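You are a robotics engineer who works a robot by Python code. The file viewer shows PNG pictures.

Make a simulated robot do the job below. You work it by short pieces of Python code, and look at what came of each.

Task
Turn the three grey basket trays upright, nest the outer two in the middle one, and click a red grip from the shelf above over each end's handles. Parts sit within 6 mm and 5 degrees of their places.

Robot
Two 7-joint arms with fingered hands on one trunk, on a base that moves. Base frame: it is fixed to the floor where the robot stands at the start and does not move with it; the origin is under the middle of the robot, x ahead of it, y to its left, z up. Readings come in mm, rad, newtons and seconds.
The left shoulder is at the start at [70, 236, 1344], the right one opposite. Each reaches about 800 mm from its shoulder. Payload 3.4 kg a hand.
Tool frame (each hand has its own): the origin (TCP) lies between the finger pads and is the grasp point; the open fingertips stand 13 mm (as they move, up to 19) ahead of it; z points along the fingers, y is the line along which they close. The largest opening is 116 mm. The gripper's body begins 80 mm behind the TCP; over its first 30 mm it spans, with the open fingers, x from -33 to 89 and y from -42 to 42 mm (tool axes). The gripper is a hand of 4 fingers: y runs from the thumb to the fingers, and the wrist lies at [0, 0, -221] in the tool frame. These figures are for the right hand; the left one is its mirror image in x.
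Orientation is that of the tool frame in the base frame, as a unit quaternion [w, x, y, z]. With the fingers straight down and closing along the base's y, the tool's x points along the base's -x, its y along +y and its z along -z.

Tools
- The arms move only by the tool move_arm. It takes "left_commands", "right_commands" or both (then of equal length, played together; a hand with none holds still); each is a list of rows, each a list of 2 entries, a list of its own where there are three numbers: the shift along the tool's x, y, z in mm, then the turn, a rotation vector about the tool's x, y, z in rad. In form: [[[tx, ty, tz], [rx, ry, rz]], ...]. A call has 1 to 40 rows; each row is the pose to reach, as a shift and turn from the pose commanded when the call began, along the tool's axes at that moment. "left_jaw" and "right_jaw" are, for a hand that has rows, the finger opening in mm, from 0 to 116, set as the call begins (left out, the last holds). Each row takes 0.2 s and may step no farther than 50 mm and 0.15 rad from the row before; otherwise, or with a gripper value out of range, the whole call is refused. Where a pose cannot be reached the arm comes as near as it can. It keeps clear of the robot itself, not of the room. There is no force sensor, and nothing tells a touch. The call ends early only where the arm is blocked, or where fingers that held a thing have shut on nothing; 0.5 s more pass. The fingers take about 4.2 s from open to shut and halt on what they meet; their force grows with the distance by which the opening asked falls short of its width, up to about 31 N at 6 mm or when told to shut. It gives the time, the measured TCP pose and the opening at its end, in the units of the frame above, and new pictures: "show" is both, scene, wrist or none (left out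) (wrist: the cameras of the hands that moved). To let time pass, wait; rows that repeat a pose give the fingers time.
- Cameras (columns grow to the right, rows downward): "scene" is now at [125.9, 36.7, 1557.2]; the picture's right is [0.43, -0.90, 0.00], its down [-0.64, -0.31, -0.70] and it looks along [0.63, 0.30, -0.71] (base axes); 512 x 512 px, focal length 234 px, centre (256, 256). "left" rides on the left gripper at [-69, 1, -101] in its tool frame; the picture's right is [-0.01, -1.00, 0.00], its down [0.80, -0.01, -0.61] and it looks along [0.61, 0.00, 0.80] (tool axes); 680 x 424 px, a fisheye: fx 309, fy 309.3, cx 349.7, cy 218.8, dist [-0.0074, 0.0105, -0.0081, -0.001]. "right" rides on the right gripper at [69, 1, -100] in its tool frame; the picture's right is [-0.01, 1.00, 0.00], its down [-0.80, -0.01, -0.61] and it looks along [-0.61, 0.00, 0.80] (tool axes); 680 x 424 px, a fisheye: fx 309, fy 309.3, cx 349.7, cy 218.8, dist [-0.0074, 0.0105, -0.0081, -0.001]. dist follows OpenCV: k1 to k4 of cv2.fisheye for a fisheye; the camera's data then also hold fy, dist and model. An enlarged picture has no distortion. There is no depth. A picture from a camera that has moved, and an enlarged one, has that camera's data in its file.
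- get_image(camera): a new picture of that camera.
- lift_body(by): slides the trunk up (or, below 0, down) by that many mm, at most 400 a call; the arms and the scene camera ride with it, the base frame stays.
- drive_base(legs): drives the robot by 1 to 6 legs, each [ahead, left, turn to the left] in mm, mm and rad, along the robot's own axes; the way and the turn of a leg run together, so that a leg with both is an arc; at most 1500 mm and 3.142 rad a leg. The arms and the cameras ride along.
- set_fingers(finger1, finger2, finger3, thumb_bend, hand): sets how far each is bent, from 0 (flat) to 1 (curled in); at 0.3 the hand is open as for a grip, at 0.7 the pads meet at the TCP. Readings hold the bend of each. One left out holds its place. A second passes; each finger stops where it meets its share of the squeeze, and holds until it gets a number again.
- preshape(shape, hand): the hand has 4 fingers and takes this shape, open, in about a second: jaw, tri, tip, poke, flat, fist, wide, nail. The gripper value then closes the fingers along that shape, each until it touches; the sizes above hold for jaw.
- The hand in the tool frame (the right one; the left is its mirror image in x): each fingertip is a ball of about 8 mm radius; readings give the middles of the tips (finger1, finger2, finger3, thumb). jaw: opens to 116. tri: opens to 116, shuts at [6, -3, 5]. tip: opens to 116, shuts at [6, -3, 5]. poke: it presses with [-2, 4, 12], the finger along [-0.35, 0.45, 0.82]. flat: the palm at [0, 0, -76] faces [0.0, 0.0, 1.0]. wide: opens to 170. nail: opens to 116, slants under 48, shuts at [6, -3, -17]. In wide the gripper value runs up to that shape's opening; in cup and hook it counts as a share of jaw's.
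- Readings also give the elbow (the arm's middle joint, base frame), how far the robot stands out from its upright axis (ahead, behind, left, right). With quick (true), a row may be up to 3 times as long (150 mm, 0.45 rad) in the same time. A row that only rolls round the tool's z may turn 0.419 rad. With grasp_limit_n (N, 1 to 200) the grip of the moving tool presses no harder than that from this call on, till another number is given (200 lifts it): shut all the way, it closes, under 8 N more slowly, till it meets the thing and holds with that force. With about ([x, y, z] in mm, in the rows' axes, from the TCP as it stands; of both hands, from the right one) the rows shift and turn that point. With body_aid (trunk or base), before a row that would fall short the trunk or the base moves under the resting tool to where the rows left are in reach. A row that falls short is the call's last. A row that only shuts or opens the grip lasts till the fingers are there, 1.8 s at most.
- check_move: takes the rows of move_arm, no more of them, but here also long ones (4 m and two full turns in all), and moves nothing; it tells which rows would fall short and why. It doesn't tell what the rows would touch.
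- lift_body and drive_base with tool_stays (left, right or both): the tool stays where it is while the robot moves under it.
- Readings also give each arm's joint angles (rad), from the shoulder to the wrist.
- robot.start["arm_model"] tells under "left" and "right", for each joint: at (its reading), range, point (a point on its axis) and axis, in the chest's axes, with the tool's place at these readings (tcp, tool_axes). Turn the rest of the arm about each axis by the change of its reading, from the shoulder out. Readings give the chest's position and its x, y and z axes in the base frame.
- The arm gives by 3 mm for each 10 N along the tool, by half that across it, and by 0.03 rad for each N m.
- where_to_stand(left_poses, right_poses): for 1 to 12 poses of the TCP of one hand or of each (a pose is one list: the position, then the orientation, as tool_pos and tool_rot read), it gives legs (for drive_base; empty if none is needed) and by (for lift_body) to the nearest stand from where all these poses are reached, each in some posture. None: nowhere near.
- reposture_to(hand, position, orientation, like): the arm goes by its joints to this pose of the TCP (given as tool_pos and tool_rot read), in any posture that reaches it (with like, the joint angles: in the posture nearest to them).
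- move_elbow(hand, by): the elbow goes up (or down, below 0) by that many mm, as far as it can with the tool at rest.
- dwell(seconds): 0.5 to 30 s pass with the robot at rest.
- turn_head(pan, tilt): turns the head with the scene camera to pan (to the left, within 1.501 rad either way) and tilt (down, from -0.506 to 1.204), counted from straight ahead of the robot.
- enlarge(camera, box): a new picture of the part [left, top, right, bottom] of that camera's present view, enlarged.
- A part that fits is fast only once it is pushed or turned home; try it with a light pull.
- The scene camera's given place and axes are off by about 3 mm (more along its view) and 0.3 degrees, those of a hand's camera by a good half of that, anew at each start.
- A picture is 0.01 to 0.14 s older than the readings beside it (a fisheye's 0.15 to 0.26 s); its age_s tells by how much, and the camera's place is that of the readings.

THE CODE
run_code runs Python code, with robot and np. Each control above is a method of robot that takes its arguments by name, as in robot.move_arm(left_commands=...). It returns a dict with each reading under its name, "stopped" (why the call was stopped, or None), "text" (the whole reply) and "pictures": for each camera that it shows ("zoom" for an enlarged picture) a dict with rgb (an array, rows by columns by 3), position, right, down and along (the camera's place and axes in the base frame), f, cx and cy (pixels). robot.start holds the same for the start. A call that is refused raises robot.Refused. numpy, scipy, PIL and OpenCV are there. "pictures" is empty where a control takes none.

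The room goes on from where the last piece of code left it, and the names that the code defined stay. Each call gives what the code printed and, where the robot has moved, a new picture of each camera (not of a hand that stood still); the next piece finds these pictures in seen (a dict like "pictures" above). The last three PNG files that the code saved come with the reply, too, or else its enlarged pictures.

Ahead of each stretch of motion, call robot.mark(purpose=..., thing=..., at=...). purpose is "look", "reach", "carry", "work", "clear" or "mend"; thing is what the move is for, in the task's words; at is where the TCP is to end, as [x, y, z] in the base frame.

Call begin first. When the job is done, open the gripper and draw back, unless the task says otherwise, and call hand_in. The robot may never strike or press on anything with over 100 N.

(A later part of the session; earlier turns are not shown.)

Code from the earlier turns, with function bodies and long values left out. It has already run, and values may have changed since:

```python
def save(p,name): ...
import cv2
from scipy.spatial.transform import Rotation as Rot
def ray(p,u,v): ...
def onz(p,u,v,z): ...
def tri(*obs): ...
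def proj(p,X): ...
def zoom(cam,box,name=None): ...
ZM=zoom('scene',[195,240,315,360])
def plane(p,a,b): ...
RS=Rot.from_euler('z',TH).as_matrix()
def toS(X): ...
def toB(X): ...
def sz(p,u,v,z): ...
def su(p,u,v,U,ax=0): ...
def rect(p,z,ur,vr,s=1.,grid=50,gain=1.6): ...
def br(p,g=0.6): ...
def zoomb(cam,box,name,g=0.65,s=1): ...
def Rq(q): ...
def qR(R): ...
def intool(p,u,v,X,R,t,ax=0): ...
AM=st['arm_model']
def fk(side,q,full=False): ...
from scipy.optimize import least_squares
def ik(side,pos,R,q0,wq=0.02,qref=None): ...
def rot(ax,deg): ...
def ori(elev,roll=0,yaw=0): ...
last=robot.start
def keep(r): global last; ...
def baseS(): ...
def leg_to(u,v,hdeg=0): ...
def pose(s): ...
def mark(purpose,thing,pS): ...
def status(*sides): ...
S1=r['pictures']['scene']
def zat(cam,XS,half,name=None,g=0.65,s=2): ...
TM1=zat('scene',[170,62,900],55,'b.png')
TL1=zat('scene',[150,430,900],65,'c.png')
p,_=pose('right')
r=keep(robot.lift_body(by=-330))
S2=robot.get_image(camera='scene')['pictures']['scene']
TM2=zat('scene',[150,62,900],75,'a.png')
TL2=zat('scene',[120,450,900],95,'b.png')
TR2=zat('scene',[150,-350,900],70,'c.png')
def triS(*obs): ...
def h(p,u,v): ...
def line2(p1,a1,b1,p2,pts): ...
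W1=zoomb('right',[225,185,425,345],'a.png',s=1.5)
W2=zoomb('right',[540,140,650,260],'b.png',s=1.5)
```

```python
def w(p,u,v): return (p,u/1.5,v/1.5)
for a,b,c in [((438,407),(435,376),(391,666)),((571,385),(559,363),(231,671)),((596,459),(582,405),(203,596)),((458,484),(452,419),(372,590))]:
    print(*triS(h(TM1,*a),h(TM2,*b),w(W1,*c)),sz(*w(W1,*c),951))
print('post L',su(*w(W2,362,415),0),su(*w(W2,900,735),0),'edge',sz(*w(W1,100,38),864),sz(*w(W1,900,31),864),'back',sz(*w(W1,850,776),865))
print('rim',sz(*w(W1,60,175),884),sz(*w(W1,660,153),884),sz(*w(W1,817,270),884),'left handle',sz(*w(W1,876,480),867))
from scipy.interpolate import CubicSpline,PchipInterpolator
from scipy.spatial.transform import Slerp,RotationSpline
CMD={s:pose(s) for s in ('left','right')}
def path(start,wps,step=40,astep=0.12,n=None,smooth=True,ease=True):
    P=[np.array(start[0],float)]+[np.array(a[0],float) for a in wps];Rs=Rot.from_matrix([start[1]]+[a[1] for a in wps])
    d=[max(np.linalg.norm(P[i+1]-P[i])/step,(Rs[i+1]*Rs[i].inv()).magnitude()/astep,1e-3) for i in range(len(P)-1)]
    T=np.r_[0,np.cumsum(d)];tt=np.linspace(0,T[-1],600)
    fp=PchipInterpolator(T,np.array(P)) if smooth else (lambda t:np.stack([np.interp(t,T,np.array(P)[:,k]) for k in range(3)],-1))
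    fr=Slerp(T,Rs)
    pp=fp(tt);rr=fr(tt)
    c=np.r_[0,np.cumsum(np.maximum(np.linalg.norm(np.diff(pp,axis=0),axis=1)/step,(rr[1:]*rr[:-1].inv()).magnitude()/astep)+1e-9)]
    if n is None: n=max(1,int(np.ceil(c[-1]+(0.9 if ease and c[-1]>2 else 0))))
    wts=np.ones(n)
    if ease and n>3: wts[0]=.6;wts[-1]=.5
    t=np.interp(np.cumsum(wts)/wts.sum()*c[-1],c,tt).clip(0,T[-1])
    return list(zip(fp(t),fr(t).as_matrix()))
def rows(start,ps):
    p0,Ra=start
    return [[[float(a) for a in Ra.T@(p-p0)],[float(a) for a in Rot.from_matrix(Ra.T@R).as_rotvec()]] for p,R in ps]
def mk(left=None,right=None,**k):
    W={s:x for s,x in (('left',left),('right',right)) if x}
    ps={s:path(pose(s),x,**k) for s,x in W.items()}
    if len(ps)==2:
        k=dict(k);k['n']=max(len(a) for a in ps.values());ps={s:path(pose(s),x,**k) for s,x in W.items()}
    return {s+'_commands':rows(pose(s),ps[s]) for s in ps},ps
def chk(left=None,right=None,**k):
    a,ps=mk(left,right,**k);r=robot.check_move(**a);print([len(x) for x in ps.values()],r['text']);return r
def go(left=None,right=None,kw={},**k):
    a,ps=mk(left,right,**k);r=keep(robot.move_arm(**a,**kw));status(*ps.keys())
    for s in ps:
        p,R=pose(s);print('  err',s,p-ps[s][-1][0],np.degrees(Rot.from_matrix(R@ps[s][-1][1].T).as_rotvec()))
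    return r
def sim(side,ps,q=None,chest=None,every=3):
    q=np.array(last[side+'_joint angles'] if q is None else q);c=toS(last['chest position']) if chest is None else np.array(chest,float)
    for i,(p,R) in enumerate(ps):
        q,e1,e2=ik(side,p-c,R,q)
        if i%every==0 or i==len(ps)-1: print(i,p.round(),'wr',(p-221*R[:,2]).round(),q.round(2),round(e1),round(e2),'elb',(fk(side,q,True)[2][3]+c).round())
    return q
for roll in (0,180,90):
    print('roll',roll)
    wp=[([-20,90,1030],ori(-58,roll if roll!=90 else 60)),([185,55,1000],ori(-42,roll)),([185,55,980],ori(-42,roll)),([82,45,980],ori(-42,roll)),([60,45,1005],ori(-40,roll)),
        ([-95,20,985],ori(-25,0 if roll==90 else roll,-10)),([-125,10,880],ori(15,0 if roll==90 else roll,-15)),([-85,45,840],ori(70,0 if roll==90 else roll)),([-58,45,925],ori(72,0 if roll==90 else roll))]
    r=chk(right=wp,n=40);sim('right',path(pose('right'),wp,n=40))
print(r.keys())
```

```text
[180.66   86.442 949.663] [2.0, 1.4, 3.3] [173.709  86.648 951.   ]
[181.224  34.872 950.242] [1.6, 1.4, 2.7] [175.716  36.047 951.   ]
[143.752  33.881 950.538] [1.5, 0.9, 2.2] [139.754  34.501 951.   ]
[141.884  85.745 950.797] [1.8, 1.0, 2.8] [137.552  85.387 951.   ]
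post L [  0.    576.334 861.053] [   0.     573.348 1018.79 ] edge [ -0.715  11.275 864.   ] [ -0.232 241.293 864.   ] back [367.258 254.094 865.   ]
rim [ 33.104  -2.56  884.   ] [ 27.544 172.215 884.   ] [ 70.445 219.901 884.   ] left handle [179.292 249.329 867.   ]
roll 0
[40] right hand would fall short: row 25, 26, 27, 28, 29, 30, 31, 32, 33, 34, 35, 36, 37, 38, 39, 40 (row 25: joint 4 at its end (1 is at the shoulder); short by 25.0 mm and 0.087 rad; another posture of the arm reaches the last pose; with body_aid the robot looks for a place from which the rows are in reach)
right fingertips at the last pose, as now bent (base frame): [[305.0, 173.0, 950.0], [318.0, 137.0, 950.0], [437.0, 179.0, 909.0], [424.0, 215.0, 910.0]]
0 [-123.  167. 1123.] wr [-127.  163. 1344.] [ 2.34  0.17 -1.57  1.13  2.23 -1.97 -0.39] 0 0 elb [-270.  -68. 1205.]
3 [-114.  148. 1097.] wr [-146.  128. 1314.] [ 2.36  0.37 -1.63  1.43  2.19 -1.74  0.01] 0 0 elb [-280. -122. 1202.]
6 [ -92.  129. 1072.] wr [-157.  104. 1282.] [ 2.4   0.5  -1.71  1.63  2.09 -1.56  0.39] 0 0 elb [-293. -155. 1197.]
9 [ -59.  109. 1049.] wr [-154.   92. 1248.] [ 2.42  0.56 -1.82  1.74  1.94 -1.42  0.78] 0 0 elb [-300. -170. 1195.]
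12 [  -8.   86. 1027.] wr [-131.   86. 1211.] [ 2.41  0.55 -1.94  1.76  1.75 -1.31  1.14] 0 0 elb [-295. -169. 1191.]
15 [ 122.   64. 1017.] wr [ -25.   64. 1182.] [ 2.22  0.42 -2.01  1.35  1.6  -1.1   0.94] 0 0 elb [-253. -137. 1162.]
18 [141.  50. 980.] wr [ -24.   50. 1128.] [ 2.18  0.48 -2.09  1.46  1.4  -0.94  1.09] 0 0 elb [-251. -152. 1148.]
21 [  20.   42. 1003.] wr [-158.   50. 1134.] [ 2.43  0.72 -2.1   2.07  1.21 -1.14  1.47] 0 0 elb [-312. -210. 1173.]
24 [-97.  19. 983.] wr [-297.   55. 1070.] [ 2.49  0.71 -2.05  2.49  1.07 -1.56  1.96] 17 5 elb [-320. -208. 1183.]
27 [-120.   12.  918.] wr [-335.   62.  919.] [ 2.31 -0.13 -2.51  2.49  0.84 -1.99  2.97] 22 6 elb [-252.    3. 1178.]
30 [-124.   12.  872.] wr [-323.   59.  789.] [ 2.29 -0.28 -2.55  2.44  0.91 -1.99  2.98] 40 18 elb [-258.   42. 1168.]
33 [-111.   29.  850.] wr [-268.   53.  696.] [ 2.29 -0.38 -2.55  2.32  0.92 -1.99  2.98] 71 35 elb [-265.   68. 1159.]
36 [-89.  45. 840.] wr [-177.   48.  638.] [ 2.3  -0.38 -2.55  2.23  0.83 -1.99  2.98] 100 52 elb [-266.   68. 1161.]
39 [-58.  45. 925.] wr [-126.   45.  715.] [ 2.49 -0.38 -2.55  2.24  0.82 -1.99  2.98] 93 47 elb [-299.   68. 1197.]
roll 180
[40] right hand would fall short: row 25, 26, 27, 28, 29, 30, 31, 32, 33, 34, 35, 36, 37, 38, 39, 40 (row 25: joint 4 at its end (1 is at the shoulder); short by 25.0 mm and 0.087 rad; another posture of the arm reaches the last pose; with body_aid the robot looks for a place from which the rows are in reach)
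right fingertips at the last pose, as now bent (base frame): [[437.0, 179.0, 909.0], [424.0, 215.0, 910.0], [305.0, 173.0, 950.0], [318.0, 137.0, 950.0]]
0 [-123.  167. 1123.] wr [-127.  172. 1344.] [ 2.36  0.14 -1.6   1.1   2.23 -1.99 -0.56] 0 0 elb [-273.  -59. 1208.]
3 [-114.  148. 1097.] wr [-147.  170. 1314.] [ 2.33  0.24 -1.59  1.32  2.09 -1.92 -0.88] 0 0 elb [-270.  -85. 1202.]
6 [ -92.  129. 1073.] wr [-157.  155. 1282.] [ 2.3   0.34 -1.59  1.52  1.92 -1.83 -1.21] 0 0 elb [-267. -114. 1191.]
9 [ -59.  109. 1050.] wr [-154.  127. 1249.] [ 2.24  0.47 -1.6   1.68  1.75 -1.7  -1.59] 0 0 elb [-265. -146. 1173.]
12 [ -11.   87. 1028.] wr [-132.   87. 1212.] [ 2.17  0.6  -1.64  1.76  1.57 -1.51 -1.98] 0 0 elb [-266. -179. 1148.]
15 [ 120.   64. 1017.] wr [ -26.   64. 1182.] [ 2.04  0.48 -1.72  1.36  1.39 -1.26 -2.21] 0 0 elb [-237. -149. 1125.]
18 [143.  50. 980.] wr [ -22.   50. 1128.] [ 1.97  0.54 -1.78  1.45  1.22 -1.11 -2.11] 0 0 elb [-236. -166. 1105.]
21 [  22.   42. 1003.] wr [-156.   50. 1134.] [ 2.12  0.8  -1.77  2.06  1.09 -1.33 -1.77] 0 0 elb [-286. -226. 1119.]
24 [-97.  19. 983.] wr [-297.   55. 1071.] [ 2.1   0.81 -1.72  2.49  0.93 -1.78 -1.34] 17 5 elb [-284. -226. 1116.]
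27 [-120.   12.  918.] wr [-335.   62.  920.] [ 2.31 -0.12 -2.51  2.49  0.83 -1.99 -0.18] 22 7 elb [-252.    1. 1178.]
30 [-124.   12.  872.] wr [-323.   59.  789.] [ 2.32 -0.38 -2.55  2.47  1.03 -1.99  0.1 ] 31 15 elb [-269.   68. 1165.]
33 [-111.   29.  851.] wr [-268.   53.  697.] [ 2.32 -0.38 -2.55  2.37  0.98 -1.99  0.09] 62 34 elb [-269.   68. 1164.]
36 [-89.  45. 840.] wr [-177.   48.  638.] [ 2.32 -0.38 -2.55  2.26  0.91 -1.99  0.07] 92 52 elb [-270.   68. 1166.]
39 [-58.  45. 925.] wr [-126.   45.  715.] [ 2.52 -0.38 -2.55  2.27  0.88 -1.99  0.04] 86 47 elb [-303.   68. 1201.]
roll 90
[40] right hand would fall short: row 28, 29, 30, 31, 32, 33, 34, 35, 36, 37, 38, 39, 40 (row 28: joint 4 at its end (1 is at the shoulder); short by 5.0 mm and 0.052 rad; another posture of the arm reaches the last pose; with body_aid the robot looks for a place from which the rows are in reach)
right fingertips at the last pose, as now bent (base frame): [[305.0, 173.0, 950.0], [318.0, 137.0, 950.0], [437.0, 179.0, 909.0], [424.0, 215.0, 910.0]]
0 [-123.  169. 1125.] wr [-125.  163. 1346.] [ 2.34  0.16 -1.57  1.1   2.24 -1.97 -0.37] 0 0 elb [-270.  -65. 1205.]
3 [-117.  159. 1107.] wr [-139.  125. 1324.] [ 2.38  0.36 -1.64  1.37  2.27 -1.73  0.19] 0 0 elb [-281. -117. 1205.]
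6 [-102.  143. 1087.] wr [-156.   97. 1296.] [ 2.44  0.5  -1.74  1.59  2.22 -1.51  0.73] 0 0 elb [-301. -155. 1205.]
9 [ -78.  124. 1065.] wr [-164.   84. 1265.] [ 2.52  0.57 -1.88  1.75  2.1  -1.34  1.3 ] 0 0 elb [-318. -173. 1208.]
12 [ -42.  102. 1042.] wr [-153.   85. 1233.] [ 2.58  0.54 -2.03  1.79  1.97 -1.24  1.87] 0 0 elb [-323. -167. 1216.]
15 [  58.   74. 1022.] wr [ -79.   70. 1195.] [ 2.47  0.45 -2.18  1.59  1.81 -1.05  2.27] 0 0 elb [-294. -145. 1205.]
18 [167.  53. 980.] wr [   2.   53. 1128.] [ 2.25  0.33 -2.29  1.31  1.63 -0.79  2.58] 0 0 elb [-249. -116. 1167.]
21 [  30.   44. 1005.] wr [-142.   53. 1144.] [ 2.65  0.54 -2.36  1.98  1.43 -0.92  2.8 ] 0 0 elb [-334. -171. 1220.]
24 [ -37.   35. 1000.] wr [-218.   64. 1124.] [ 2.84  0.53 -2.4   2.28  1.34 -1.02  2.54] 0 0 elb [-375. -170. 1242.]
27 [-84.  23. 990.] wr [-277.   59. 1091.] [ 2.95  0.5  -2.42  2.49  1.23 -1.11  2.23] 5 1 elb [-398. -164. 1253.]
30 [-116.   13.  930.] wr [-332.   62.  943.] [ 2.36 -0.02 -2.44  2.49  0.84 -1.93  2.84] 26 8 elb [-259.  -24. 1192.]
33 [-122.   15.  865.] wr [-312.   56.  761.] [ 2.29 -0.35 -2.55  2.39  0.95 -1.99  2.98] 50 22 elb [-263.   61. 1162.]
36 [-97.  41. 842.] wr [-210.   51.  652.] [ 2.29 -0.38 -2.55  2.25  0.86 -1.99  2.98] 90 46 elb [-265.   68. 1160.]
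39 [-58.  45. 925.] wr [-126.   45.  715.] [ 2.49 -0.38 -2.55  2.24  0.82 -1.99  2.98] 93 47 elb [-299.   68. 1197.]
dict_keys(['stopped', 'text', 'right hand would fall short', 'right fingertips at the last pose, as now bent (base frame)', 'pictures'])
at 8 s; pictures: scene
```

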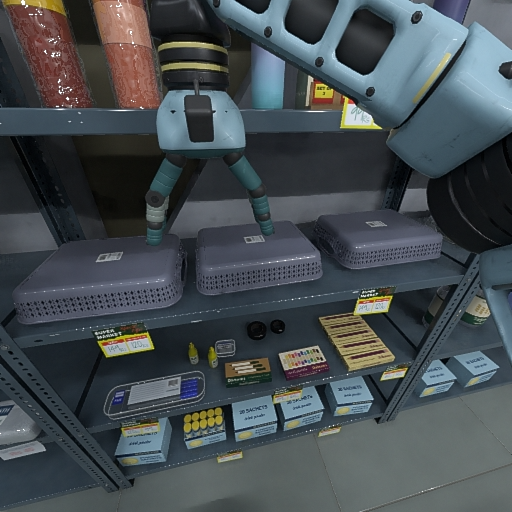

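```python
def fkb(side,Q):
    m=AM[side];Q=np.atleast_2d(Q);N=len(Q);R=np.tile(np.eye(3),(N,1,1));t=np.zeros((N,3));P=[]
    for i in range(7):
        a=np.array(m['axis'][i]);a=a/np.linalg.norm(a);p=np.array(m['point'][i]);P.append(R@p+t)
        th=(Q[:,i]-m['at'][i])[:,None,None];K=np.array([[0,-a[2],a[1]],[a[2],0,-a[0]],[-a[1],a[0],0]])
        Ri=np.eye(3)+np.sin(th)*K+(1-np.cos(th))*(K@K)
        t=t+np.einsum('nij,nj->ni',R,p-Ri@p);R=R@Ri
    return R@np.array(m['tcp'])+t,R@np.array(m['tool_axes']).T,np.stack(P,1)
def handsph(side,wd):
    sx=1 if side=='right' else -1;k=wd/116;L=[]
    for x in (19,-19):
        for s in (1,-1):
            L+=[(x,s*(wd/2+8),7,9),(x,s*(20+41*k),-13,10),(x,s*(38+16*k),-40,12),(x,s*(32+8*k),-60,12),(x*.7,s*22,-98,27)]
    L+=[(0,0,-135,38),(sx*69,0,-108,25),(0,0,-180,36),(0,0,-221,46)]
    return np.array(L,float)
def sdbox(X,lo,hi):
    lo=np.array(lo,float);hi=np.array(hi,float);d=np.abs(X-(lo+hi)/2)-(hi-lo)/2
    return np.linalg.norm(np.maximum(d,0),axis=-1)+np.minimum(d.max(-1),0)
ROOM={'upper':([0,-1600,1217],[370,1700,1250]),'shelf':([0,-1600,832],[370,1700,865]),'low':([0,-1600,440],[370,1700,530]),
 'postL':([-4,573,0],[45,665,2000]),'postR':([-4,-590,0],[45,-488,2000]),'tagU':([-8,-162,1222],[3,-50,1302]),'tagL':([-12,335,780],[2,443,862]),'tagR':([-12,-290,780],[2,-182,864])}
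def spheres(side,Q,chest,wd,extra=None):
    p,R,P=fkb(side,Q);H=handsph(side,wd)
    if extra is not None: H=np.vstack([H,extra])
    X=p[:,None]+np.einsum('nij,kj->nki',R,H[:,:3]);r=list(H[:,3])
    A=[P[:,3]]+[P[:,4]+(P[:,5]-P[:,4])*a for a in (0,.33,.66)]
    X=np.concatenate([X,np.stack(A,1)],1);r+=[58,48,42,42]
    return X+chest,np.array(r),p+chest,R
def clear(side,Q,chest,wd,obs,extra=None):
    X,r,_,_=spheres(side,np.array(Q),chest,wd,extra)
    o={k:round(float((sdbox(X,*b)-r).min())) for k,b in obs.items()};o['trunk']=round(float((sdbox(X-chest,[-120,-150,-400],[135,150,80])-r).min()))
    return {k:v for k,v in o.items() if v<80}
from scipy.optimize import minimize
def opt(side,Q0,chest,wd,obs,fix={},poses={},margin=22,extra=None,wc=1.0,jm=0.2):
    rg=np.array(AM[side]['range']);N=len(Q0)
    def res(Qs): # B,N,7
        B=len(Qs);X,r,p,R=spheres(side,Qs.reshape(-1,7),chest,wd,extra)
        p=p.reshape(B,N,3);R=R.reshape(B,N,3,3);o=[]
        o.append(np.diff(Qs,axis=1).reshape(B,-1));o.append(2*np.diff(Qs,2,axis=1).reshape(B,-1))
        o.append(wc*np.diff(p,axis=1).reshape(B,-1)/100);o.append(wc*np.diff(R,axis=1).reshape(B,-1)*1.5)
        o.append(5*(np.maximum(rg[:,0]+jm-Qs,0)+np.maximum(Qs-rg[:,1]+jm,0)).reshape(B,-1))
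        pen=sum(np.maximum(margin-(sdbox(X,*b)-r),0)**2 for b in obs.values())+np.maximum(15-(sdbox(X-chest,[-120,-150,-400],[135,150,80])-r),0)**2
        o.append(np.sqrt(pen.sum(1)+1e-9).reshape(B,-1)/15)
        for i,q in fix.items(): o.append(30*(Qs[:,i]-np.array(q)))
        for i,(pp,RR) in poses.items(): o.append((p[:,i]-np.array(pp))/4);o.append(20*(R[:,i]-RR).reshape(B,-1))
        return np.concatenate(o,1)
    f=lambda x:res(x.reshape(1,N,7))[0]
    def J(x):
        E=np.vstack([x,x+1e-5*np.eye(len(x))]);F=res(E.reshape(-1,N,7));return ((F[1:]-F[0])/1e-5).T
    r=least_squares(f,np.array(Q0).ravel(),jac=J,max_nfev=40)
    return r.x.reshape(N,7),r.cost
def showQ(side,Q,chest,every=2):
    p,R,P=fkb(side,Q)
    for i in range(len(Q)):
        if i%every==0 or i==len(Q)-1:
            z=R[i][:,2];print(i,(p[i]+chest).round(),'el,yaw',round(np.degrees(np.arcsin(z[2]))),round(np.degrees(np.arctan2(z[1],z[0]))),'x',R[i][:,0].round(2),Q[i].round(2),'elb',(P[i,3]+chest).round())
chest=toS(last['chest position'])
obs=dict(ROOM,tray=([-72,-125,882],[186,213,953]),trayL=([14,250,865],[272,588,953]),trayR=([58,-500,865],[316,-164,953]))
import time
for roll,qa,qb in [(180,[1.0,.5,-.8,1.8,.7,-1.4,-2.6],[.6,.4,-1.2,1.2,-2.1,-1.75,-.8]),(0,[1.0,.5,-.8,1.8,.7,-1.4,.5],[.6,.4,-1.2,1.2,-2.1,-1.75,2.3]),
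                   (0,[1.0,.7,-1,1.8,-2.3,1.4,-2.6],[.6,.4,-1.2,1.2,1.0,1.75,-.8]),(180,[1.0,.7,-1,1.8,-2.3,1.4,.5],[.6,.4,-1.2,1.2,1.0,1.75,2.3])]:
    t0=time.time()
    A=([70,45,1012],ori(-42,roll));B=([-90,45,845],ori(70,roll))
    qa=ik('right',A[0]-chest,A[1],np.array(qa))[0];qb=ik('right',B[0]-chest,B[1],np.array(qb))[0]
    Q0=np.linspace(qa,qb,18);Q0[:,3]+=.9*np.sin(np.linspace(0,np.pi,18));Q0[:,0]-=.7*np.sin(np.linspace(0,np.pi,18))
    Q,c=opt('right',Q0,chest,40,obs,poses={0:A,17:B},jm=.1);print(roll,c,clear('right',Q,chest,40,obs),time.time()-t0);showQ('right',Q,chest)
```

```text
180 3.5233810870941924 {'upper': 65, 'shelf': 52, 'tray': 19, 'trunk': 23} 1.9230356216430664
0 [  70.   45. 1012.] el,yaw -42 0 x [-0. -1. -0.] [ 1.25  0.43 -0.7   1.77  0.6  -1.8  -2.4 ] elb [-216. -145.  955.]
2 [ -46.  108. 1012.] el,yaw -26 7 x [ 0.06 -0.99 -0.11] [ 1.03  0.39 -0.73  2.35  0.32 -1.92 -2.15] elb [-233. -135.  897.]
4 [-122.  150.  891.] el,yaw -32 10 x [ 0.03 -0.97 -0.22] [ 0.66  0.34 -1.    2.53 -0.04 -1.94 -1.97] elb [-291. -116.  813.]
6 [-107.  113.  825.] el,yaw -30 -4 x [-0.21 -0.94 -0.26] [ 0.41  0.4  -1.05  2.44 -0.41 -1.82 -1.83] elb [-348. -131.  780.]
8 [-102.   75.  822.] el,yaw -20 -13 x [-0.33 -0.88 -0.34] [ 0.28  0.45 -1.06  2.41 -0.72 -1.73 -1.68] elb [-382. -145.  770.]
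10 [-105.   53.  827.] el,yaw -7 -20 x [-0.36 -0.84 -0.41] [ 0.22  0.48 -1.13  2.33 -1.05 -1.69 -1.51] elb [-399. -152.  768.]
12 [-105.   43.  833.] el,yaw 11 -25 x [-0.3  -0.85 -0.42] [ 0.23  0.5  -1.2   2.13 -1.39 -1.68 -1.31] elb [-399. -154.  769.]
14 [-102.   41.  837.] el,yaw 33 -26 x [-0.19 -0.92 -0.35] [ 0.3   0.5  -1.25  1.84 -1.71 -1.7  -1.1 ] elb [-384. -155.  774.]
16 [-95.  44. 842.] el,yaw 58 -17 x [-0.05 -0.99 -0.14] [ 0.42  0.49 -1.28  1.5  -2.02 -1.76 -0.91] elb [-357. -153.  784.]
17 [-90.  45. 845.] el,yaw 70 0 x [-0. -1. -0.] [ 0.49  0.49 -1.29  1.32 -2.17 -1.81 -0.82] elb [-339. -151.  793.]
0 3.3321963553034193 {'upper': 65, 'shelf': 52, 'tray': 19, 'trunk': 22} 2.0697968006134033
0 [  70.   45. 1012.] el,yaw -42 0 x [-0.  1.  0.] [ 1.24  0.41 -0.68  1.77  0.58 -1.81  0.72] elb [-216. -142.  952.]
2 [ -45.  114. 1012.] el,yaw -26 8 x [-0.08  0.99  0.11] [ 1.02  0.37 -0.73  2.34  0.32 -1.92  0.97] elb [-232. -129.  896.]
4 [-122.  162.  897.] el,yaw -31 11 x [-0.06  0.97  0.22] [ 0.68  0.31 -1.01  2.51 -0.05 -1.93  1.16] elb [-286. -107.  815.]
6 [-111.  129.  832.] el,yaw -29 -1 x [0.16 0.95 0.25] [ 0.44  0.37 -1.09  2.44 -0.41 -1.81  1.29] elb [-343. -124.  780.]
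8 [-105.   89.  826.] el,yaw -19 -10 x [0.28 0.9  0.33] [ 0.3   0.44 -1.1   2.41 -0.74 -1.72  1.44] elb [-378. -142.  771.]
10 [-106.   64.  828.] el,yaw -6 -18 x [0.32 0.87 0.38] [ 0.23  0.48 -1.16  2.32 -1.06 -1.67  1.62] elb [-396. -152.  769.]
12 [-104.   51.  833.] el,yaw 12 -23 x [0.27 0.88 0.39] [ 0.24  0.5  -1.22  2.12 -1.4  -1.66  1.82] elb [-396. -155.  770.]
14 [-100.   47.  838.] el,yaw 34 -23 x [0.17 0.93 0.32] [ 0.31  0.5  -1.27  1.83 -1.72 -1.69  2.03] elb [-381. -156.  775.]
16 [-94.  46. 842.] el,yaw 59 -15 x [0.05 0.99 0.13] [ 0.43  0.5  -1.3   1.5  -2.02 -1.76  2.23] elb [-355. -154.  786.]
17 [-90.  45. 845.] el,yaw 70 0 x [0. 1. 0.] [ 0.5   0.49 -1.3   1.32 -2.16 -1.81  2.32] elb [-338. -152.  793.]
0 4.257208018653921 {'upper': 63, 'shelf': 52, 'tagU': 61, 'tagR': 56, 'tray': 21} 1.955765724182129
0 [  70.   45. 1012.] el,yaw -42 0 x [0. 1. 0.] [ 1.76  0.7  -1.35  1.77 -2.09  1.47 -2.1 ] elb [-244. -202. 1063.]
2 [ -14.   34. 1006.] el,yaw -62 21 x [0.17 0.95 0.27] [ 1.74  0.81 -1.18  1.8  -1.63  1.64 -1.91] elb [-263. -227. 1059.]
4 [ -94.   23. 1000.] el,yaw -66 78 x [0.4  0.82 0.4 ] [ 1.64  0.95 -1.05  1.82 -1.2   1.72 -1.72] elb [-289. -256. 1040.]
6 [-160.   14.  979.] el,yaw -48 113 x [0.65 0.68 0.34] [ 1.42  1.11 -0.99  1.85 -0.81  1.7  -1.56] elb [-324. -283. 1008.]
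8 [-214.    7.  963.] el,yaw -23 123 x [0.81 0.58 0.1 ] [ 1.14  1.27 -0.97  1.89 -0.45  1.66 -1.48] elb [-365. -302.  984.]
10 [-233.    1.  946.] el,yaw 5 124 x [ 0.8   0.56 -0.23] [ 0.84  1.3  -1.01  1.86 -0.14  1.66 -1.43] elb [-386. -306.  961.]
12 [-211.   10.  922.] el,yaw 33 120 x [ 0.59  0.68 -0.43] [ 0.62  1.11 -1.07  1.71  0.12  1.71 -1.31] elb [-372. -282.  903.]
14 [-172.   24.  895.] el,yaw 60 109 x [ 0.32  0.86 -0.4 ] [ 0.48  0.83 -1.1   1.54  0.39  1.76 -1.11] elb [-362. -233.  839.]
16 [-124.   38.  859.] el,yaw 76 41 x [ 0.08  0.98 -0.17] [ 0.39  0.57 -1.12  1.39  0.68  1.77 -0.88] elb [-363. -174.  792.]
17 [-90.  45. 845.] el,yaw 70 0 x [ 0.  1. -0.] [ 0.38  0.45 -1.11  1.32  0.85  1.73 -0.76] elb [-359. -143.  779.]
180 4.307721276055356 {'upper': 64, 'shelf': 52, 'tagU': 76, 'tagR': 58, 'tray': 22} 1.8537678718566895
0 [  70.   45. 1012.] el,yaw -42 0 x [-0. -1. -0.] [ 1.72  0.69 -1.3   1.77 -2.11  1.49  1.03] elb [-242. -201. 1056.]
2 [ -25.   27. 1006.] el,yaw -62 22 x [-0.11 -0.96 -0.25] [ 1.71  0.84 -1.14  1.85 -1.63  1.66  1.17] elb [-269. -235. 1054.]
4 [-115.   11.  990.] el,yaw -68 80 x [-0.3  -0.88 -0.38] [ 1.61  1.01 -1.04  1.9  -1.17  1.75  1.33] elb [-302. -267. 1035.]
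6 [-183.   -1.  967.] el,yaw -50 119 x [-0.54 -0.76 -0.35] [ 1.42  1.18 -1.01  1.91 -0.79  1.74  1.44] elb [-338. -291. 1010.]
8 [-230.   -7.  950.] el,yaw -23 128 x [-0.74 -0.66 -0.16] [ 1.17  1.3  -1.05  1.9  -0.44  1.72  1.52] elb [-372. -305.  989.]
10 [-247.  -10.  936.] el,yaw 5 129 x [-0.76 -0.63  0.15] [ 0.9   1.31 -1.12  1.85 -0.14  1.74  1.59] elb [-384. -306.  964.]
12 [-229.    3.  921.] el,yaw 35 127 x [-0.58 -0.74  0.35] [ 0.69  1.11 -1.18  1.71  0.13  1.8   1.74] elb [-365. -281.  908.]
14 [-185.   20.  897.] el,yaw 63 118 x [-0.31 -0.89  0.33] [ 0.55  0.83 -1.21  1.54  0.42  1.85  1.97] elb [-352. -232.  845.]
16 [-127.   37.  863.] el,yaw 78 40 x [-0.08 -0.99  0.15] [ 0.46  0.58 -1.22  1.39  0.74  1.82  2.22] elb [-351. -176.  800.]
17 [-90.  45. 845.] el,yaw 70 0 x [-0. -1.  0.] [ 0.44  0.47 -1.21  1.32  0.91  1.77  2.35] elb [-349. -148.  786.]
at 8 s; pictures: none, as the robot has not moved
```

```python
q0=np.array(last['right_joint angles'])
obs0=dict(ROOM,tray=([35,-108,865],[292,228,953]),trayL=obs['trayL'],trayR=obs['trayR'])
for tp in ([20,62,1025],[100,62,1020]):
    A=(np.array(tp),ori(-45,270))
    qa,e1,e2=ik('right',A[0]-chest,A[1],np.array([1.5,.55,-.95,1.8,.8,-1.7,-.8]));print(qa,e1,e2)
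    Q=np.linspace(q0,qa,11);print(clear('right',Q,chest,116,obs0));showQ('right',Q,chest)
```

```text
[ 1.46   0.547 -0.9    1.883  0.881 -1.848 -0.596] 0.004916010348823599 0.0012268972265305105
{'upper': 57, 'tray': 50}
code14:56: RuntimeWarning: invalid value encountered in arcsin
  z=R[i][:,2];print(i,(p[i]+chest).round(),'el,yaw',round(np.degrees(np.arcsin(z[2]))),round(np.degrees(np.arctan2(z[1],z[0]))),'x',R[i][:,0].round(2),Q[i].round(2),'elb',(P[i,3]+chest).round())
Traceback (most recent call last):
  File "code15", line 7, in <module>
    Q=np.linspace(q0,qa,11);print(clear('right',Q,chest,116,obs0));showQ('right',Q,chest)
                                                                   ~~~~~^^^^^^^^^^^^^^^^^
  File "code14", line 56, in showQ
    z=R[i][:,2];print(i,(p[i]+chest).round(),'el,yaw',round(np.degrees(np.arcsin(z[2]))),round(np.degrees(np.arctan2(z[1],z[0]))),'x',R[i][:,0].round(2),Q[i].round(2),'elb',(P[i,3]+chest).round())
                                                      ~~~~~^^^^^^^^^^^^^^^^^^^^^^^^^^^^^
ValueError: cannot convert float NaN to integer
at 8 s; pictures: none, as the robot has not moved
```

```python
def showQ(side,Q,chest,every=2):
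    p,R,P=fkb(side,Q)
    for i in range(len(Q)):
        if i%every==0 or i==len(Q)-1:
            z=R[i][:,2].clip(-1,1);print(i,(p[i]+chest).round(),'el,yaw',round(np.degrees(np.arcsin(z[2]))),round(np.degrees(np.arctan2(z[1],z[0]))),'x',R[i][:,0].round(2),Q[i].round(2),'elb',(P[i,3]+chest).round())
for tp in ([20,62,1025],[100,62,1020]):
    A=(np.array(tp),ori(-45,270))
    qa,e1,e2=ik('right',A[0]-chest,A[1],np.array([1.5,.55,-.95,1.8,.8,-1.7,-.8]));print(qa,e1,e2)
    Q=np.linspace(q0,qa,11);print(clear('right',Q,chest,116,obs0));showQ('right',Q,chest)
```

```text
[ 1.46   0.547 -0.9    1.883  0.881 -1.848 -0.596] 0.004916010348823599 0.0012268972265305105
{'upper': 57, 'tray': 50}
0 [-128.  171. 1131.] el,yaw -90 1 x [-1. -0. -0.] [ 2.34  0.13 -1.55  1.06  2.23 -2.01 -0.48] elb [-271.  -56. 1206.]
2 [ -93.  155. 1088.] el,yaw -84 -15 x [-0.99 -0.06 -0.1 ] [ 2.17  0.21 -1.42  1.23  1.96 -1.98 -0.5 ] elb [-243.  -79. 1171.]
4 [ -59.  140. 1055.] el,yaw -77 -5 x [-0.97 -0.1  -0.23] [ 1.99  0.3  -1.29  1.39  1.69 -1.95 -0.53] elb [-224. -102. 1131.]
6 [ -28.  122. 1034.] el,yaw -67 1 x [-0.92 -0.1  -0.38] [ 1.81  0.38 -1.16  1.56  1.42 -1.91 -0.55] elb [-214. -125. 1088.]
8 [  -0.   97. 1024.] el,yaw -57 2 x [-0.83 -0.06 -0.55] [ 1.64  0.46 -1.03  1.72  1.15 -1.88 -0.57] elb [-213. -149. 1045.]
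10 [  20.   62. 1025.] el,yaw -45 0 x [-0.71 -0.   -0.71] [ 1.46  0.55 -0.9   1.88  0.88 -1.85 -0.6 ] elb [-221. -171. 1004.]
[ 1.498  0.442 -0.954  1.537  0.81  -1.664 -0.76 ] 0.006950480212618601 0.0018936057378977403
{'upper': 16, 'tray': 40}
0 [-128.  171. 1131.] el,yaw -90 1 x [-1. -0. -0.] [ 2.34  0.13 -1.55  1.06  2.23 -2.01 -0.48] elb [-271.  -56. 1206.]
2 [ -77.  161. 1095.] el,yaw -83 7 x [-0.99 -0.04 -0.12] [ 2.17  0.19 -1.43  1.16  1.95 -1.94 -0.54] elb [-244.  -73. 1173.]
4 [ -28.  149. 1065.] el,yaw -75 9 x [-0.96 -0.06 -0.26] [ 2.01  0.26 -1.31  1.25  1.66 -1.87 -0.59] elb [-224.  -91. 1135.]
6 [  20.  131. 1042.] el,yaw -65 8 x [-0.91 -0.06 -0.42] [ 1.84  0.32 -1.19  1.35  1.38 -1.8  -0.65] elb [-211. -108. 1094.]
8 [  64.  103. 1028.] el,yaw -55 5 x [-0.82 -0.03 -0.57] [ 1.67  0.38 -1.07  1.44  1.09 -1.73 -0.7 ] elb [-206. -126. 1053.]
10 [ 100.   62. 1020.] el,yaw -45 0 x [-0.71 -0.   -0.71] [ 1.5   0.44 -0.95  1.54  0.81 -1.66 -0.76] elb [-209. -144. 1012.]
at 8 s; pictures: none, as the robot has not moved
```

```python
def repo(side,p,R,like):
    r=keep(robot.reposture_to(hand=side,position=[float(a) for a in toB(p)],orientation=[float(a) for a in qR(RS@R)],like=[float(a) for a in like]));status(side);return r
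mark('reach','middle grey basket tray',[190,60,973])
repo('right',[20,62,1025],ori(-45,270),[1.46,.547,-.9,1.883,.881,-1.848,-.596])
go(right=[([150,60,1012],ori(-45,270)),([190,60,990],ori(-45,270))])
print(last['right_fingertips'])
D1=zat('scene',[180,60,965],45,'a.png');D2=zoomb('right',[140,60,560,260],'b.png',s=1.5)
```

```text
t 10.8 base [-537.466  183.361   -0.3  ] chest [-534.331  188.73  1013.7  ]
right [  18.526   63.33  1024.6  ] z [ 0.704  0.006 -0.71 ] y [-0.007  1.     0.001] w 116.1 q [1.735, 0.672, -1.215, 1.888, 1.105, -1.656, -0.468] elb [-241.197 -198.986 1060.6  ]
t 12.4 base [-537.371  183.328   -0.3  ] chest [-534.237  188.697 1013.5  ]
right [190.004  58.723 989.6  ] z [ 0.707 -0.006 -0.707] y [ 0.003  1.    -0.005] w 116.1 q [1.677, 0.326, -1.274, 1.056, 0.979, -1.306, -0.859] elb [-202.776 -110.598 1049.4  ]
  err right [ 0.004 -1.277 -0.4  ] [-0.259 -0.026 -0.19 ]
[[19.2, 66.3, 5.0], [-18.1, 66.5, 5.6], [-18.2, -65.7, 5.1], [19.0, -65.9, 4.7]]
at 13 s; pictures: scene, right, a.png, b.png
```

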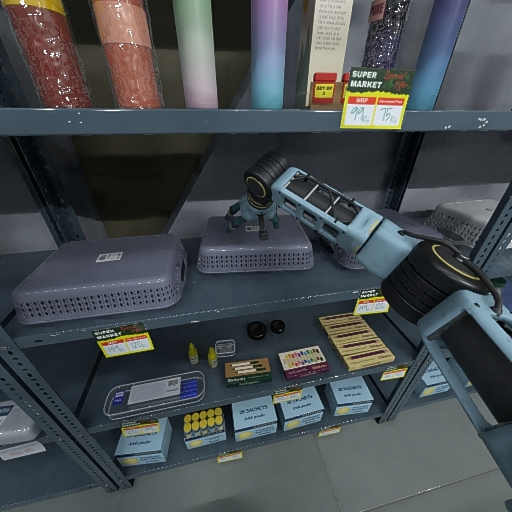

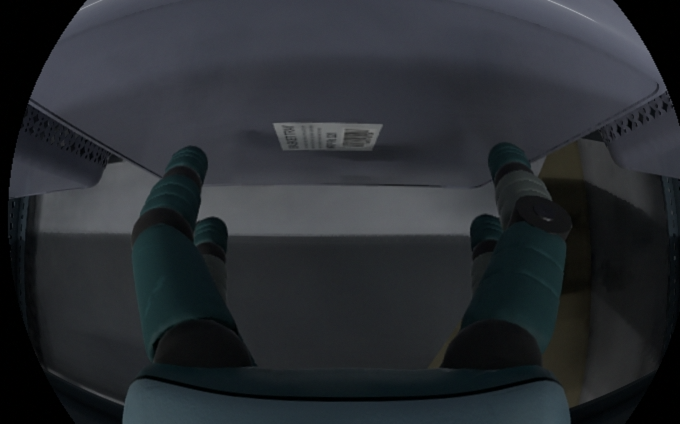

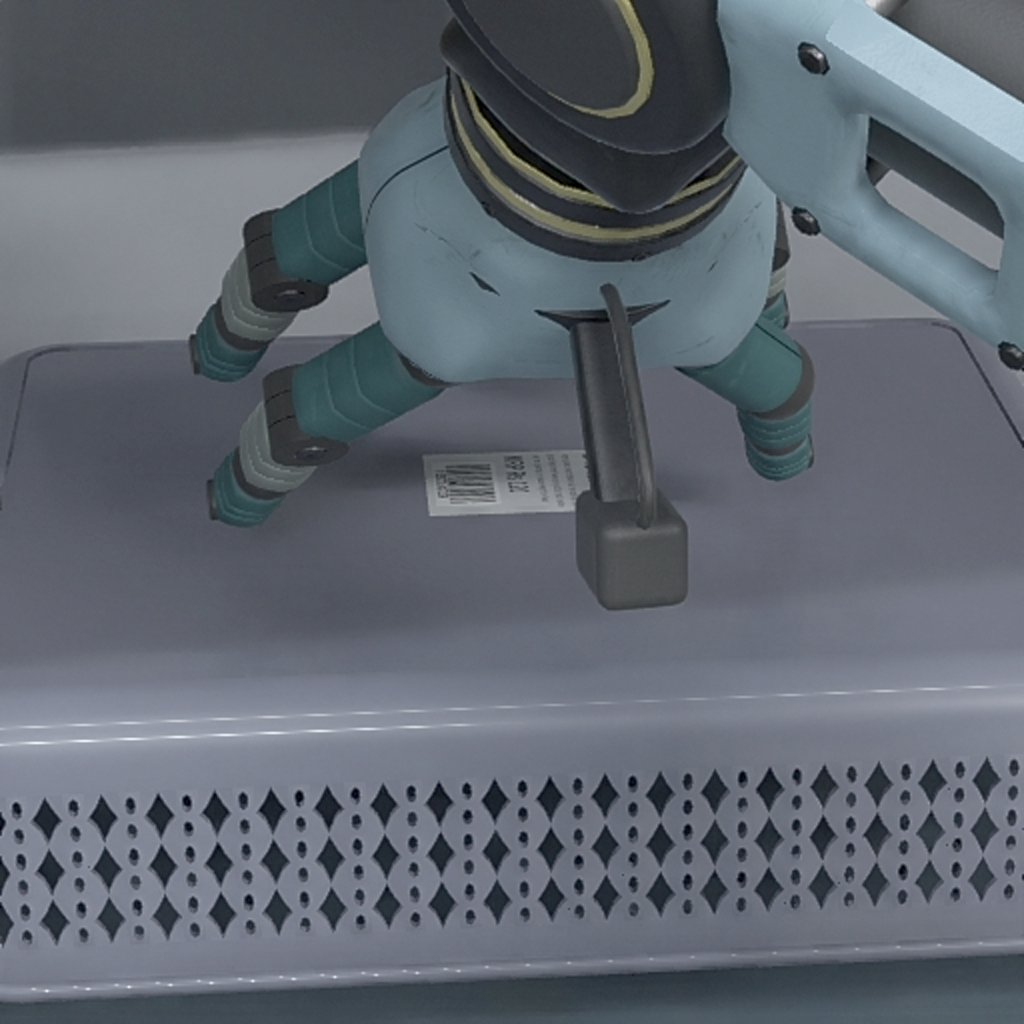

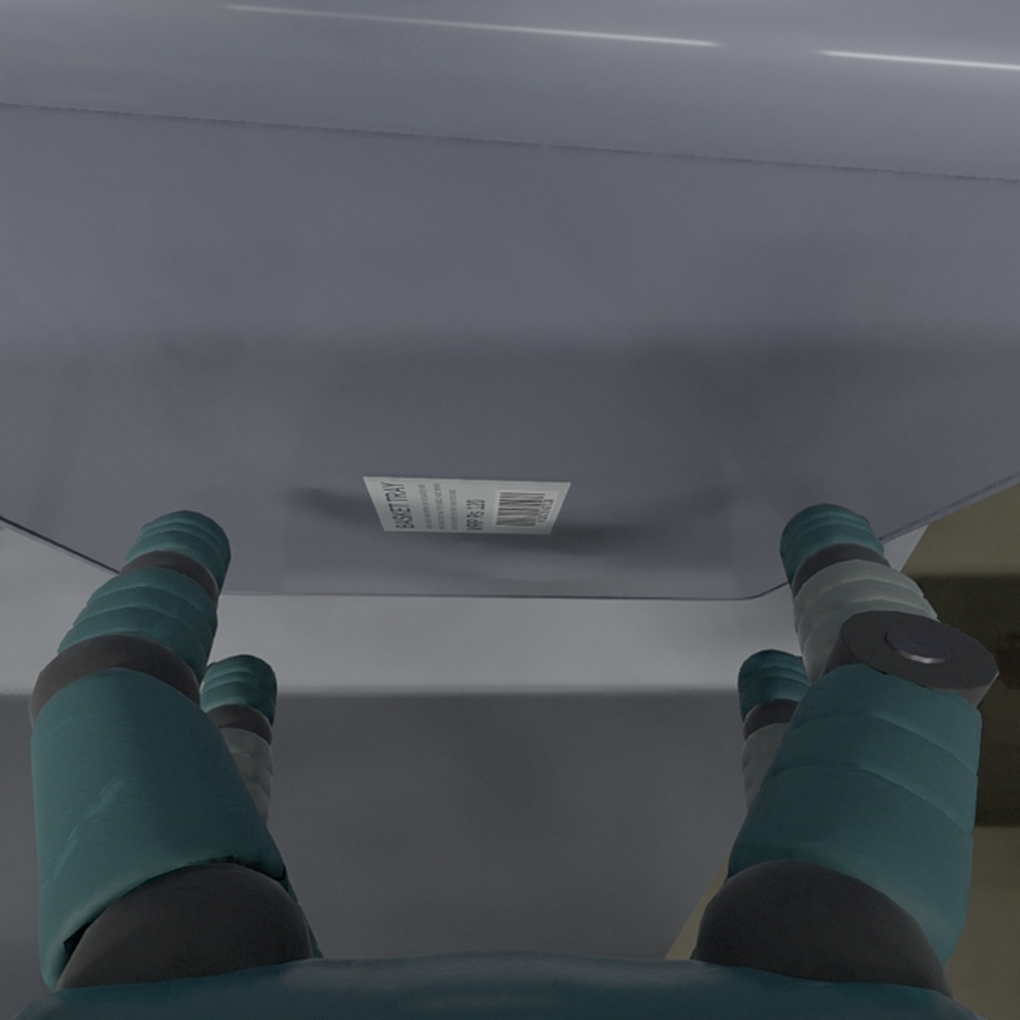

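```python
print(triS(h(D1,423,455),w(D2,550,535)),triS(h(D1,428,517),w(D2,572,482)))
print(triS(h(TM1,596,459),w(D2,363,476)),triS(h(TM1,571,385),w(D2,384,531)))
def tips(s):
    p,R=pose(s);return p+np.array(last[s+'_fingertips'])@R.T
print(tips('right'))
```

```text
(array([245.927,  71.889, 949.808]), [1.6, 1.6]) (array([210.639,  75.971, 948.515]), [1.7, 1.7])
(array([110.789,  46.32 , 992.218]), [3.2, 3.2]) (array([155.094,  41.194, 980.623]), [0.7, 0.7])
[[180.19  124.978 972.183]
 [206.979 125.206 998.146]
 [206.257  -6.989 999.168]
 [179.681  -7.218 973.135]]
at 13 s; pictures: none, as the robot has not moved
```

```python
Q=np.linspace(q0,[1.735, 0.672, -1.215, 1.888, 1.105, -1.656, -0.468],11);print(clear('right',Q,chest,116,obs0));showQ('right',Q,chest)
for z in (948,951):
    print([sz(*w(D2,*a),z).round(1) for a in [(550,535),(384,531),(363,476),(572,482)]])
    print([sz(*h(D1,*a),z).round(1) for a in [(423,455),(428,517)]])
print(sz(*h(D1,60,993),884),sz(*h(D1,1000,946),884))
for p,R in path((np.array([18.5,63.3,1024.6]),ori(-45,270)),[([150,60,1012],ori(-45,270)),([190,60,990],ori(-45,270))]): print(p)
print(last['text'])
TM3=zat('scene',[150,62,900],75,'a.png')
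im=np.abs(seen['scene']['rgb'].astype(int)-S2['rgb']).clip(0,85).astype(np.uint8)*3
save(cv2.resize(im,None,fx=2,fy=2),'b.png')
```

```text
{'upper': 52, 'tray': 52}
0 [-128.  171. 1131.] el,yaw -90 1 x [-1. -0. -0.] [ 2.34  0.13 -1.55  1.06  2.23 -2.01 -0.48] elb [-271.  -56. 1206.]
2 [ -89.  148. 1096.] el,yaw -83 -7 x [-0.99  0.   -0.12] [ 2.22  0.24 -1.49  1.23  2.01 -1.94 -0.48] elb [-252.  -85. 1181.]
4 [ -54.  126. 1066.] el,yaw -75 -4 x [-0.97  0.   -0.26] [ 2.1   0.35 -1.42  1.39  1.78 -1.87 -0.48] elb [-239. -115. 1152.]
6 [ -23.  105. 1044.] el,yaw -66 -2 x [-0.91 -0.   -0.41] [ 1.98  0.46 -1.35  1.56  1.56 -1.8  -0.47] elb [-233. -144. 1122.]
8 [   1.   84. 1031.] el,yaw -56 0 x [-0.83 -0.   -0.56] [ 1.86  0.56 -1.28  1.72  1.33 -1.73 -0.47] elb [-233. -171. 1091.]
10 [  18.   64. 1027.] el,yaw -45 0 x [-0.71 -0.   -0.71] [ 1.74  0.67 -1.22  1.89  1.1  -1.66 -0.47] elb [-241. -197. 1061.]
[array([246.7,  72.6, 948. ]), array([241.9,  19.2, 948. ]), array([203.4,  22.9, 948. ]), array([207.8,  75.9, 948. ])]
[array([253.3,  70.2, 948. ]), array([215.5,  75.2, 948. ])]
[array([238.5,  72. , 951. ]), array([233.9,  21.1, 951. ]), array([197.2,  24.7, 951. ]), array([201.4,  75.2, 951. ])]
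[array([246.8,  71.2, 951. ]), array([209.4,  76.2, 951. ])]
[115.217 179.715 884.   ] [ 89.476 -40.015 884.   ]
[  39.463   62.484 1024.292]
[  74.357   61.29  1022.378]
[ 109.115   60.417 1018.676]
[ 143.647   60.011 1013.2  ]
[175.635  60.    999.968]
[190.  60. 990.]
time: 12.4
left_tool_pos: [54.1, 523.7, 1122.0]
left_tool_rot: [-0.001, -0.164, 0.986, -0.001]
left_width: 115.9
left_shape: jaw
left_bend: [0.3, 0.3, 0.3, 0.3]
left_fingertips: [[-18.7, 66.8, 5.1], [18.9, 65.4, 4.3], [19.5, -66.1, 5.7], [-19.1, -66.1, 4.4]]
left_joint angles: [0.225, 2.328, 0.515, 1.817, -0.576, 1.943, -0.998]
left_elbow: [-212.5, 575.1, 1213.1]
right_tool_pos: [601.1, 270.9, 989.6]
right_tool_rot: [0.378, -0.153, 0.911, 0.061]
right_width: 116.1
right_shape: jaw
right_bend: [0.3, 0.3, 0.3, 0.3]
right_fingertips: [[19.2, 66.3, 5.0], [-18.1, 66.5, 5.6], [-18.2, -65.7, 5.1], [19.0, -65.9, 4.7]]
right_joint angles: [1.677, 0.326, -1.274, 1.056, 0.979, -1.306, -0.859]
right_elbow: [285.6, -17.9, 1049.4]
right joints allow a turn about the tool's z of: [4.538, -2.094]
trunk travel left (down, up): [-520.0, 420.0]
robot x, y, heading: [-126.9, 150.0, 0.329]
stands out: [756.0, 263.0, 503.0, 371.0]
chest position: [-125.7, 156.1, 1013.5]
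chest axes: [[0.9461, 0.3238, -0.0025], [-0.3238, 0.9461, -0.0007], [0.0021, 0.0014, 1.0]]
head pan, tilt: [-0.199, 0.55]
at 13 s; pictures: a.png, b.png
```

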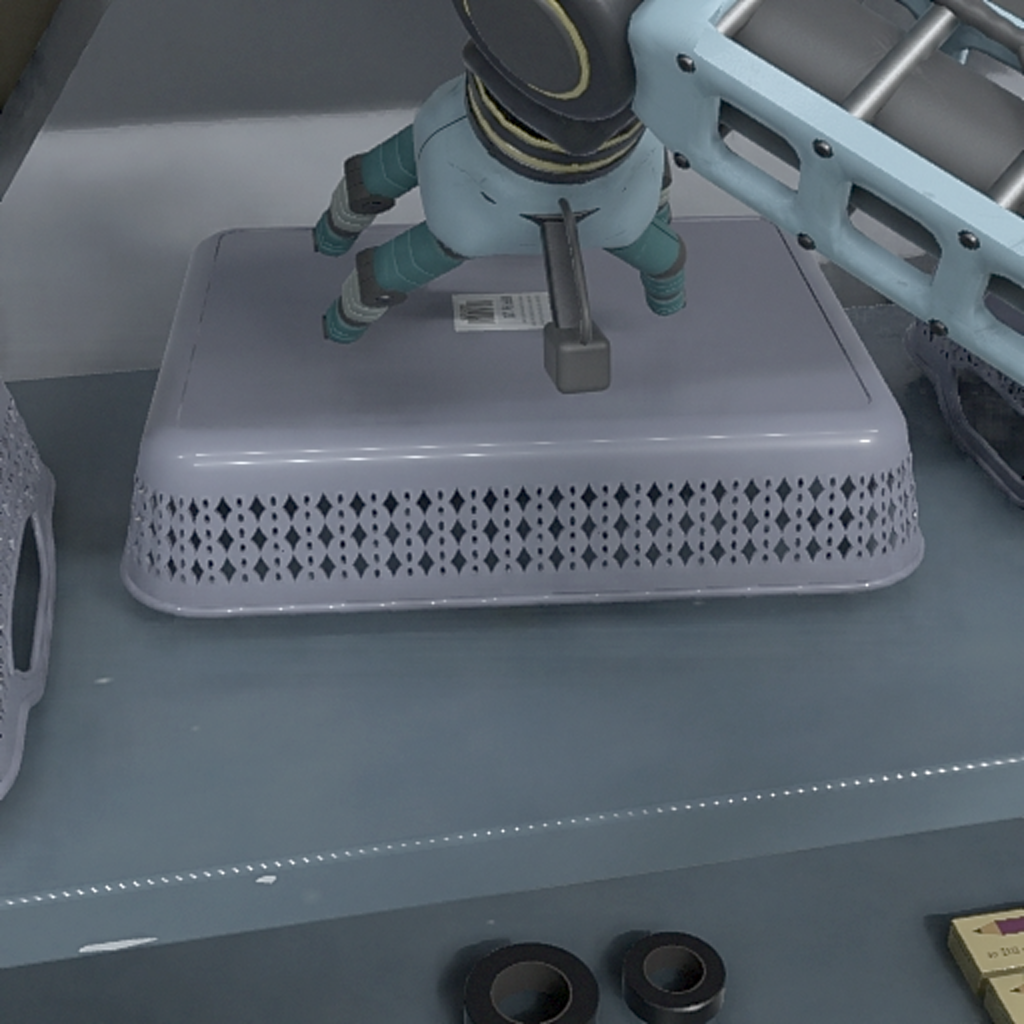

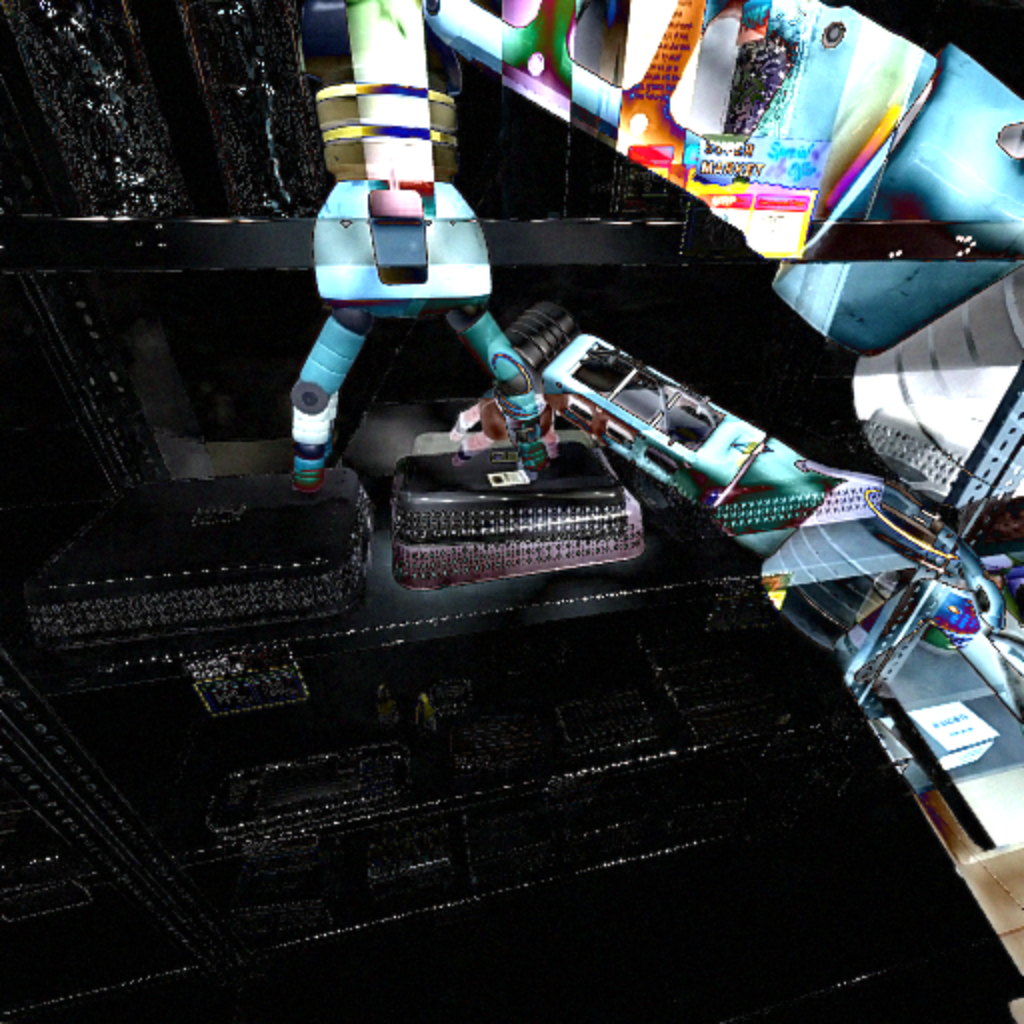

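```python
mark('reach','middle grey basket tray',[243,47,971])
go(right=[([236,48,988],ori(-38,270,-6)),([243,47,971.5],ori(-38,270,-6))],step=22)
print(tips('right'),last['right_fingertips'],last['right_bend'])
D1=zat('scene',[220,50,945],50,'a.png')
```

```text
t 13.9 base [-537.466  183.361   -0.3  ] chest [-534.52   188.795 1013.8  ]
right [245.029  45.86  975.7  ] z [ 0.784 -0.084 -0.615] y [0.106 0.994 0.   ] w 116.1 q [1.648, 0.185, -1.311, 0.77, 0.84, -1.105, -0.822] elb [-195.366  -74.322 1042.2  ]
  err right [ 2.029 -1.14   4.2  ] [ 0.015 -0.051 -0.108]
[[244.264 112.627 957.509]
 [267.563 110.325 986.552]
 [253.166 -21.089 986.892]
 [231.162 -18.724 957.864]] [[19.2, 66.3, 5.0], [-18.1, 66.5, 5.6], [-18.2, -65.7, 5.1], [18.3, -65.7, 5.5]] [0.3, 0.3, 0.3, 0.3]
at 14 s; pictures: scene, right, a.png
```

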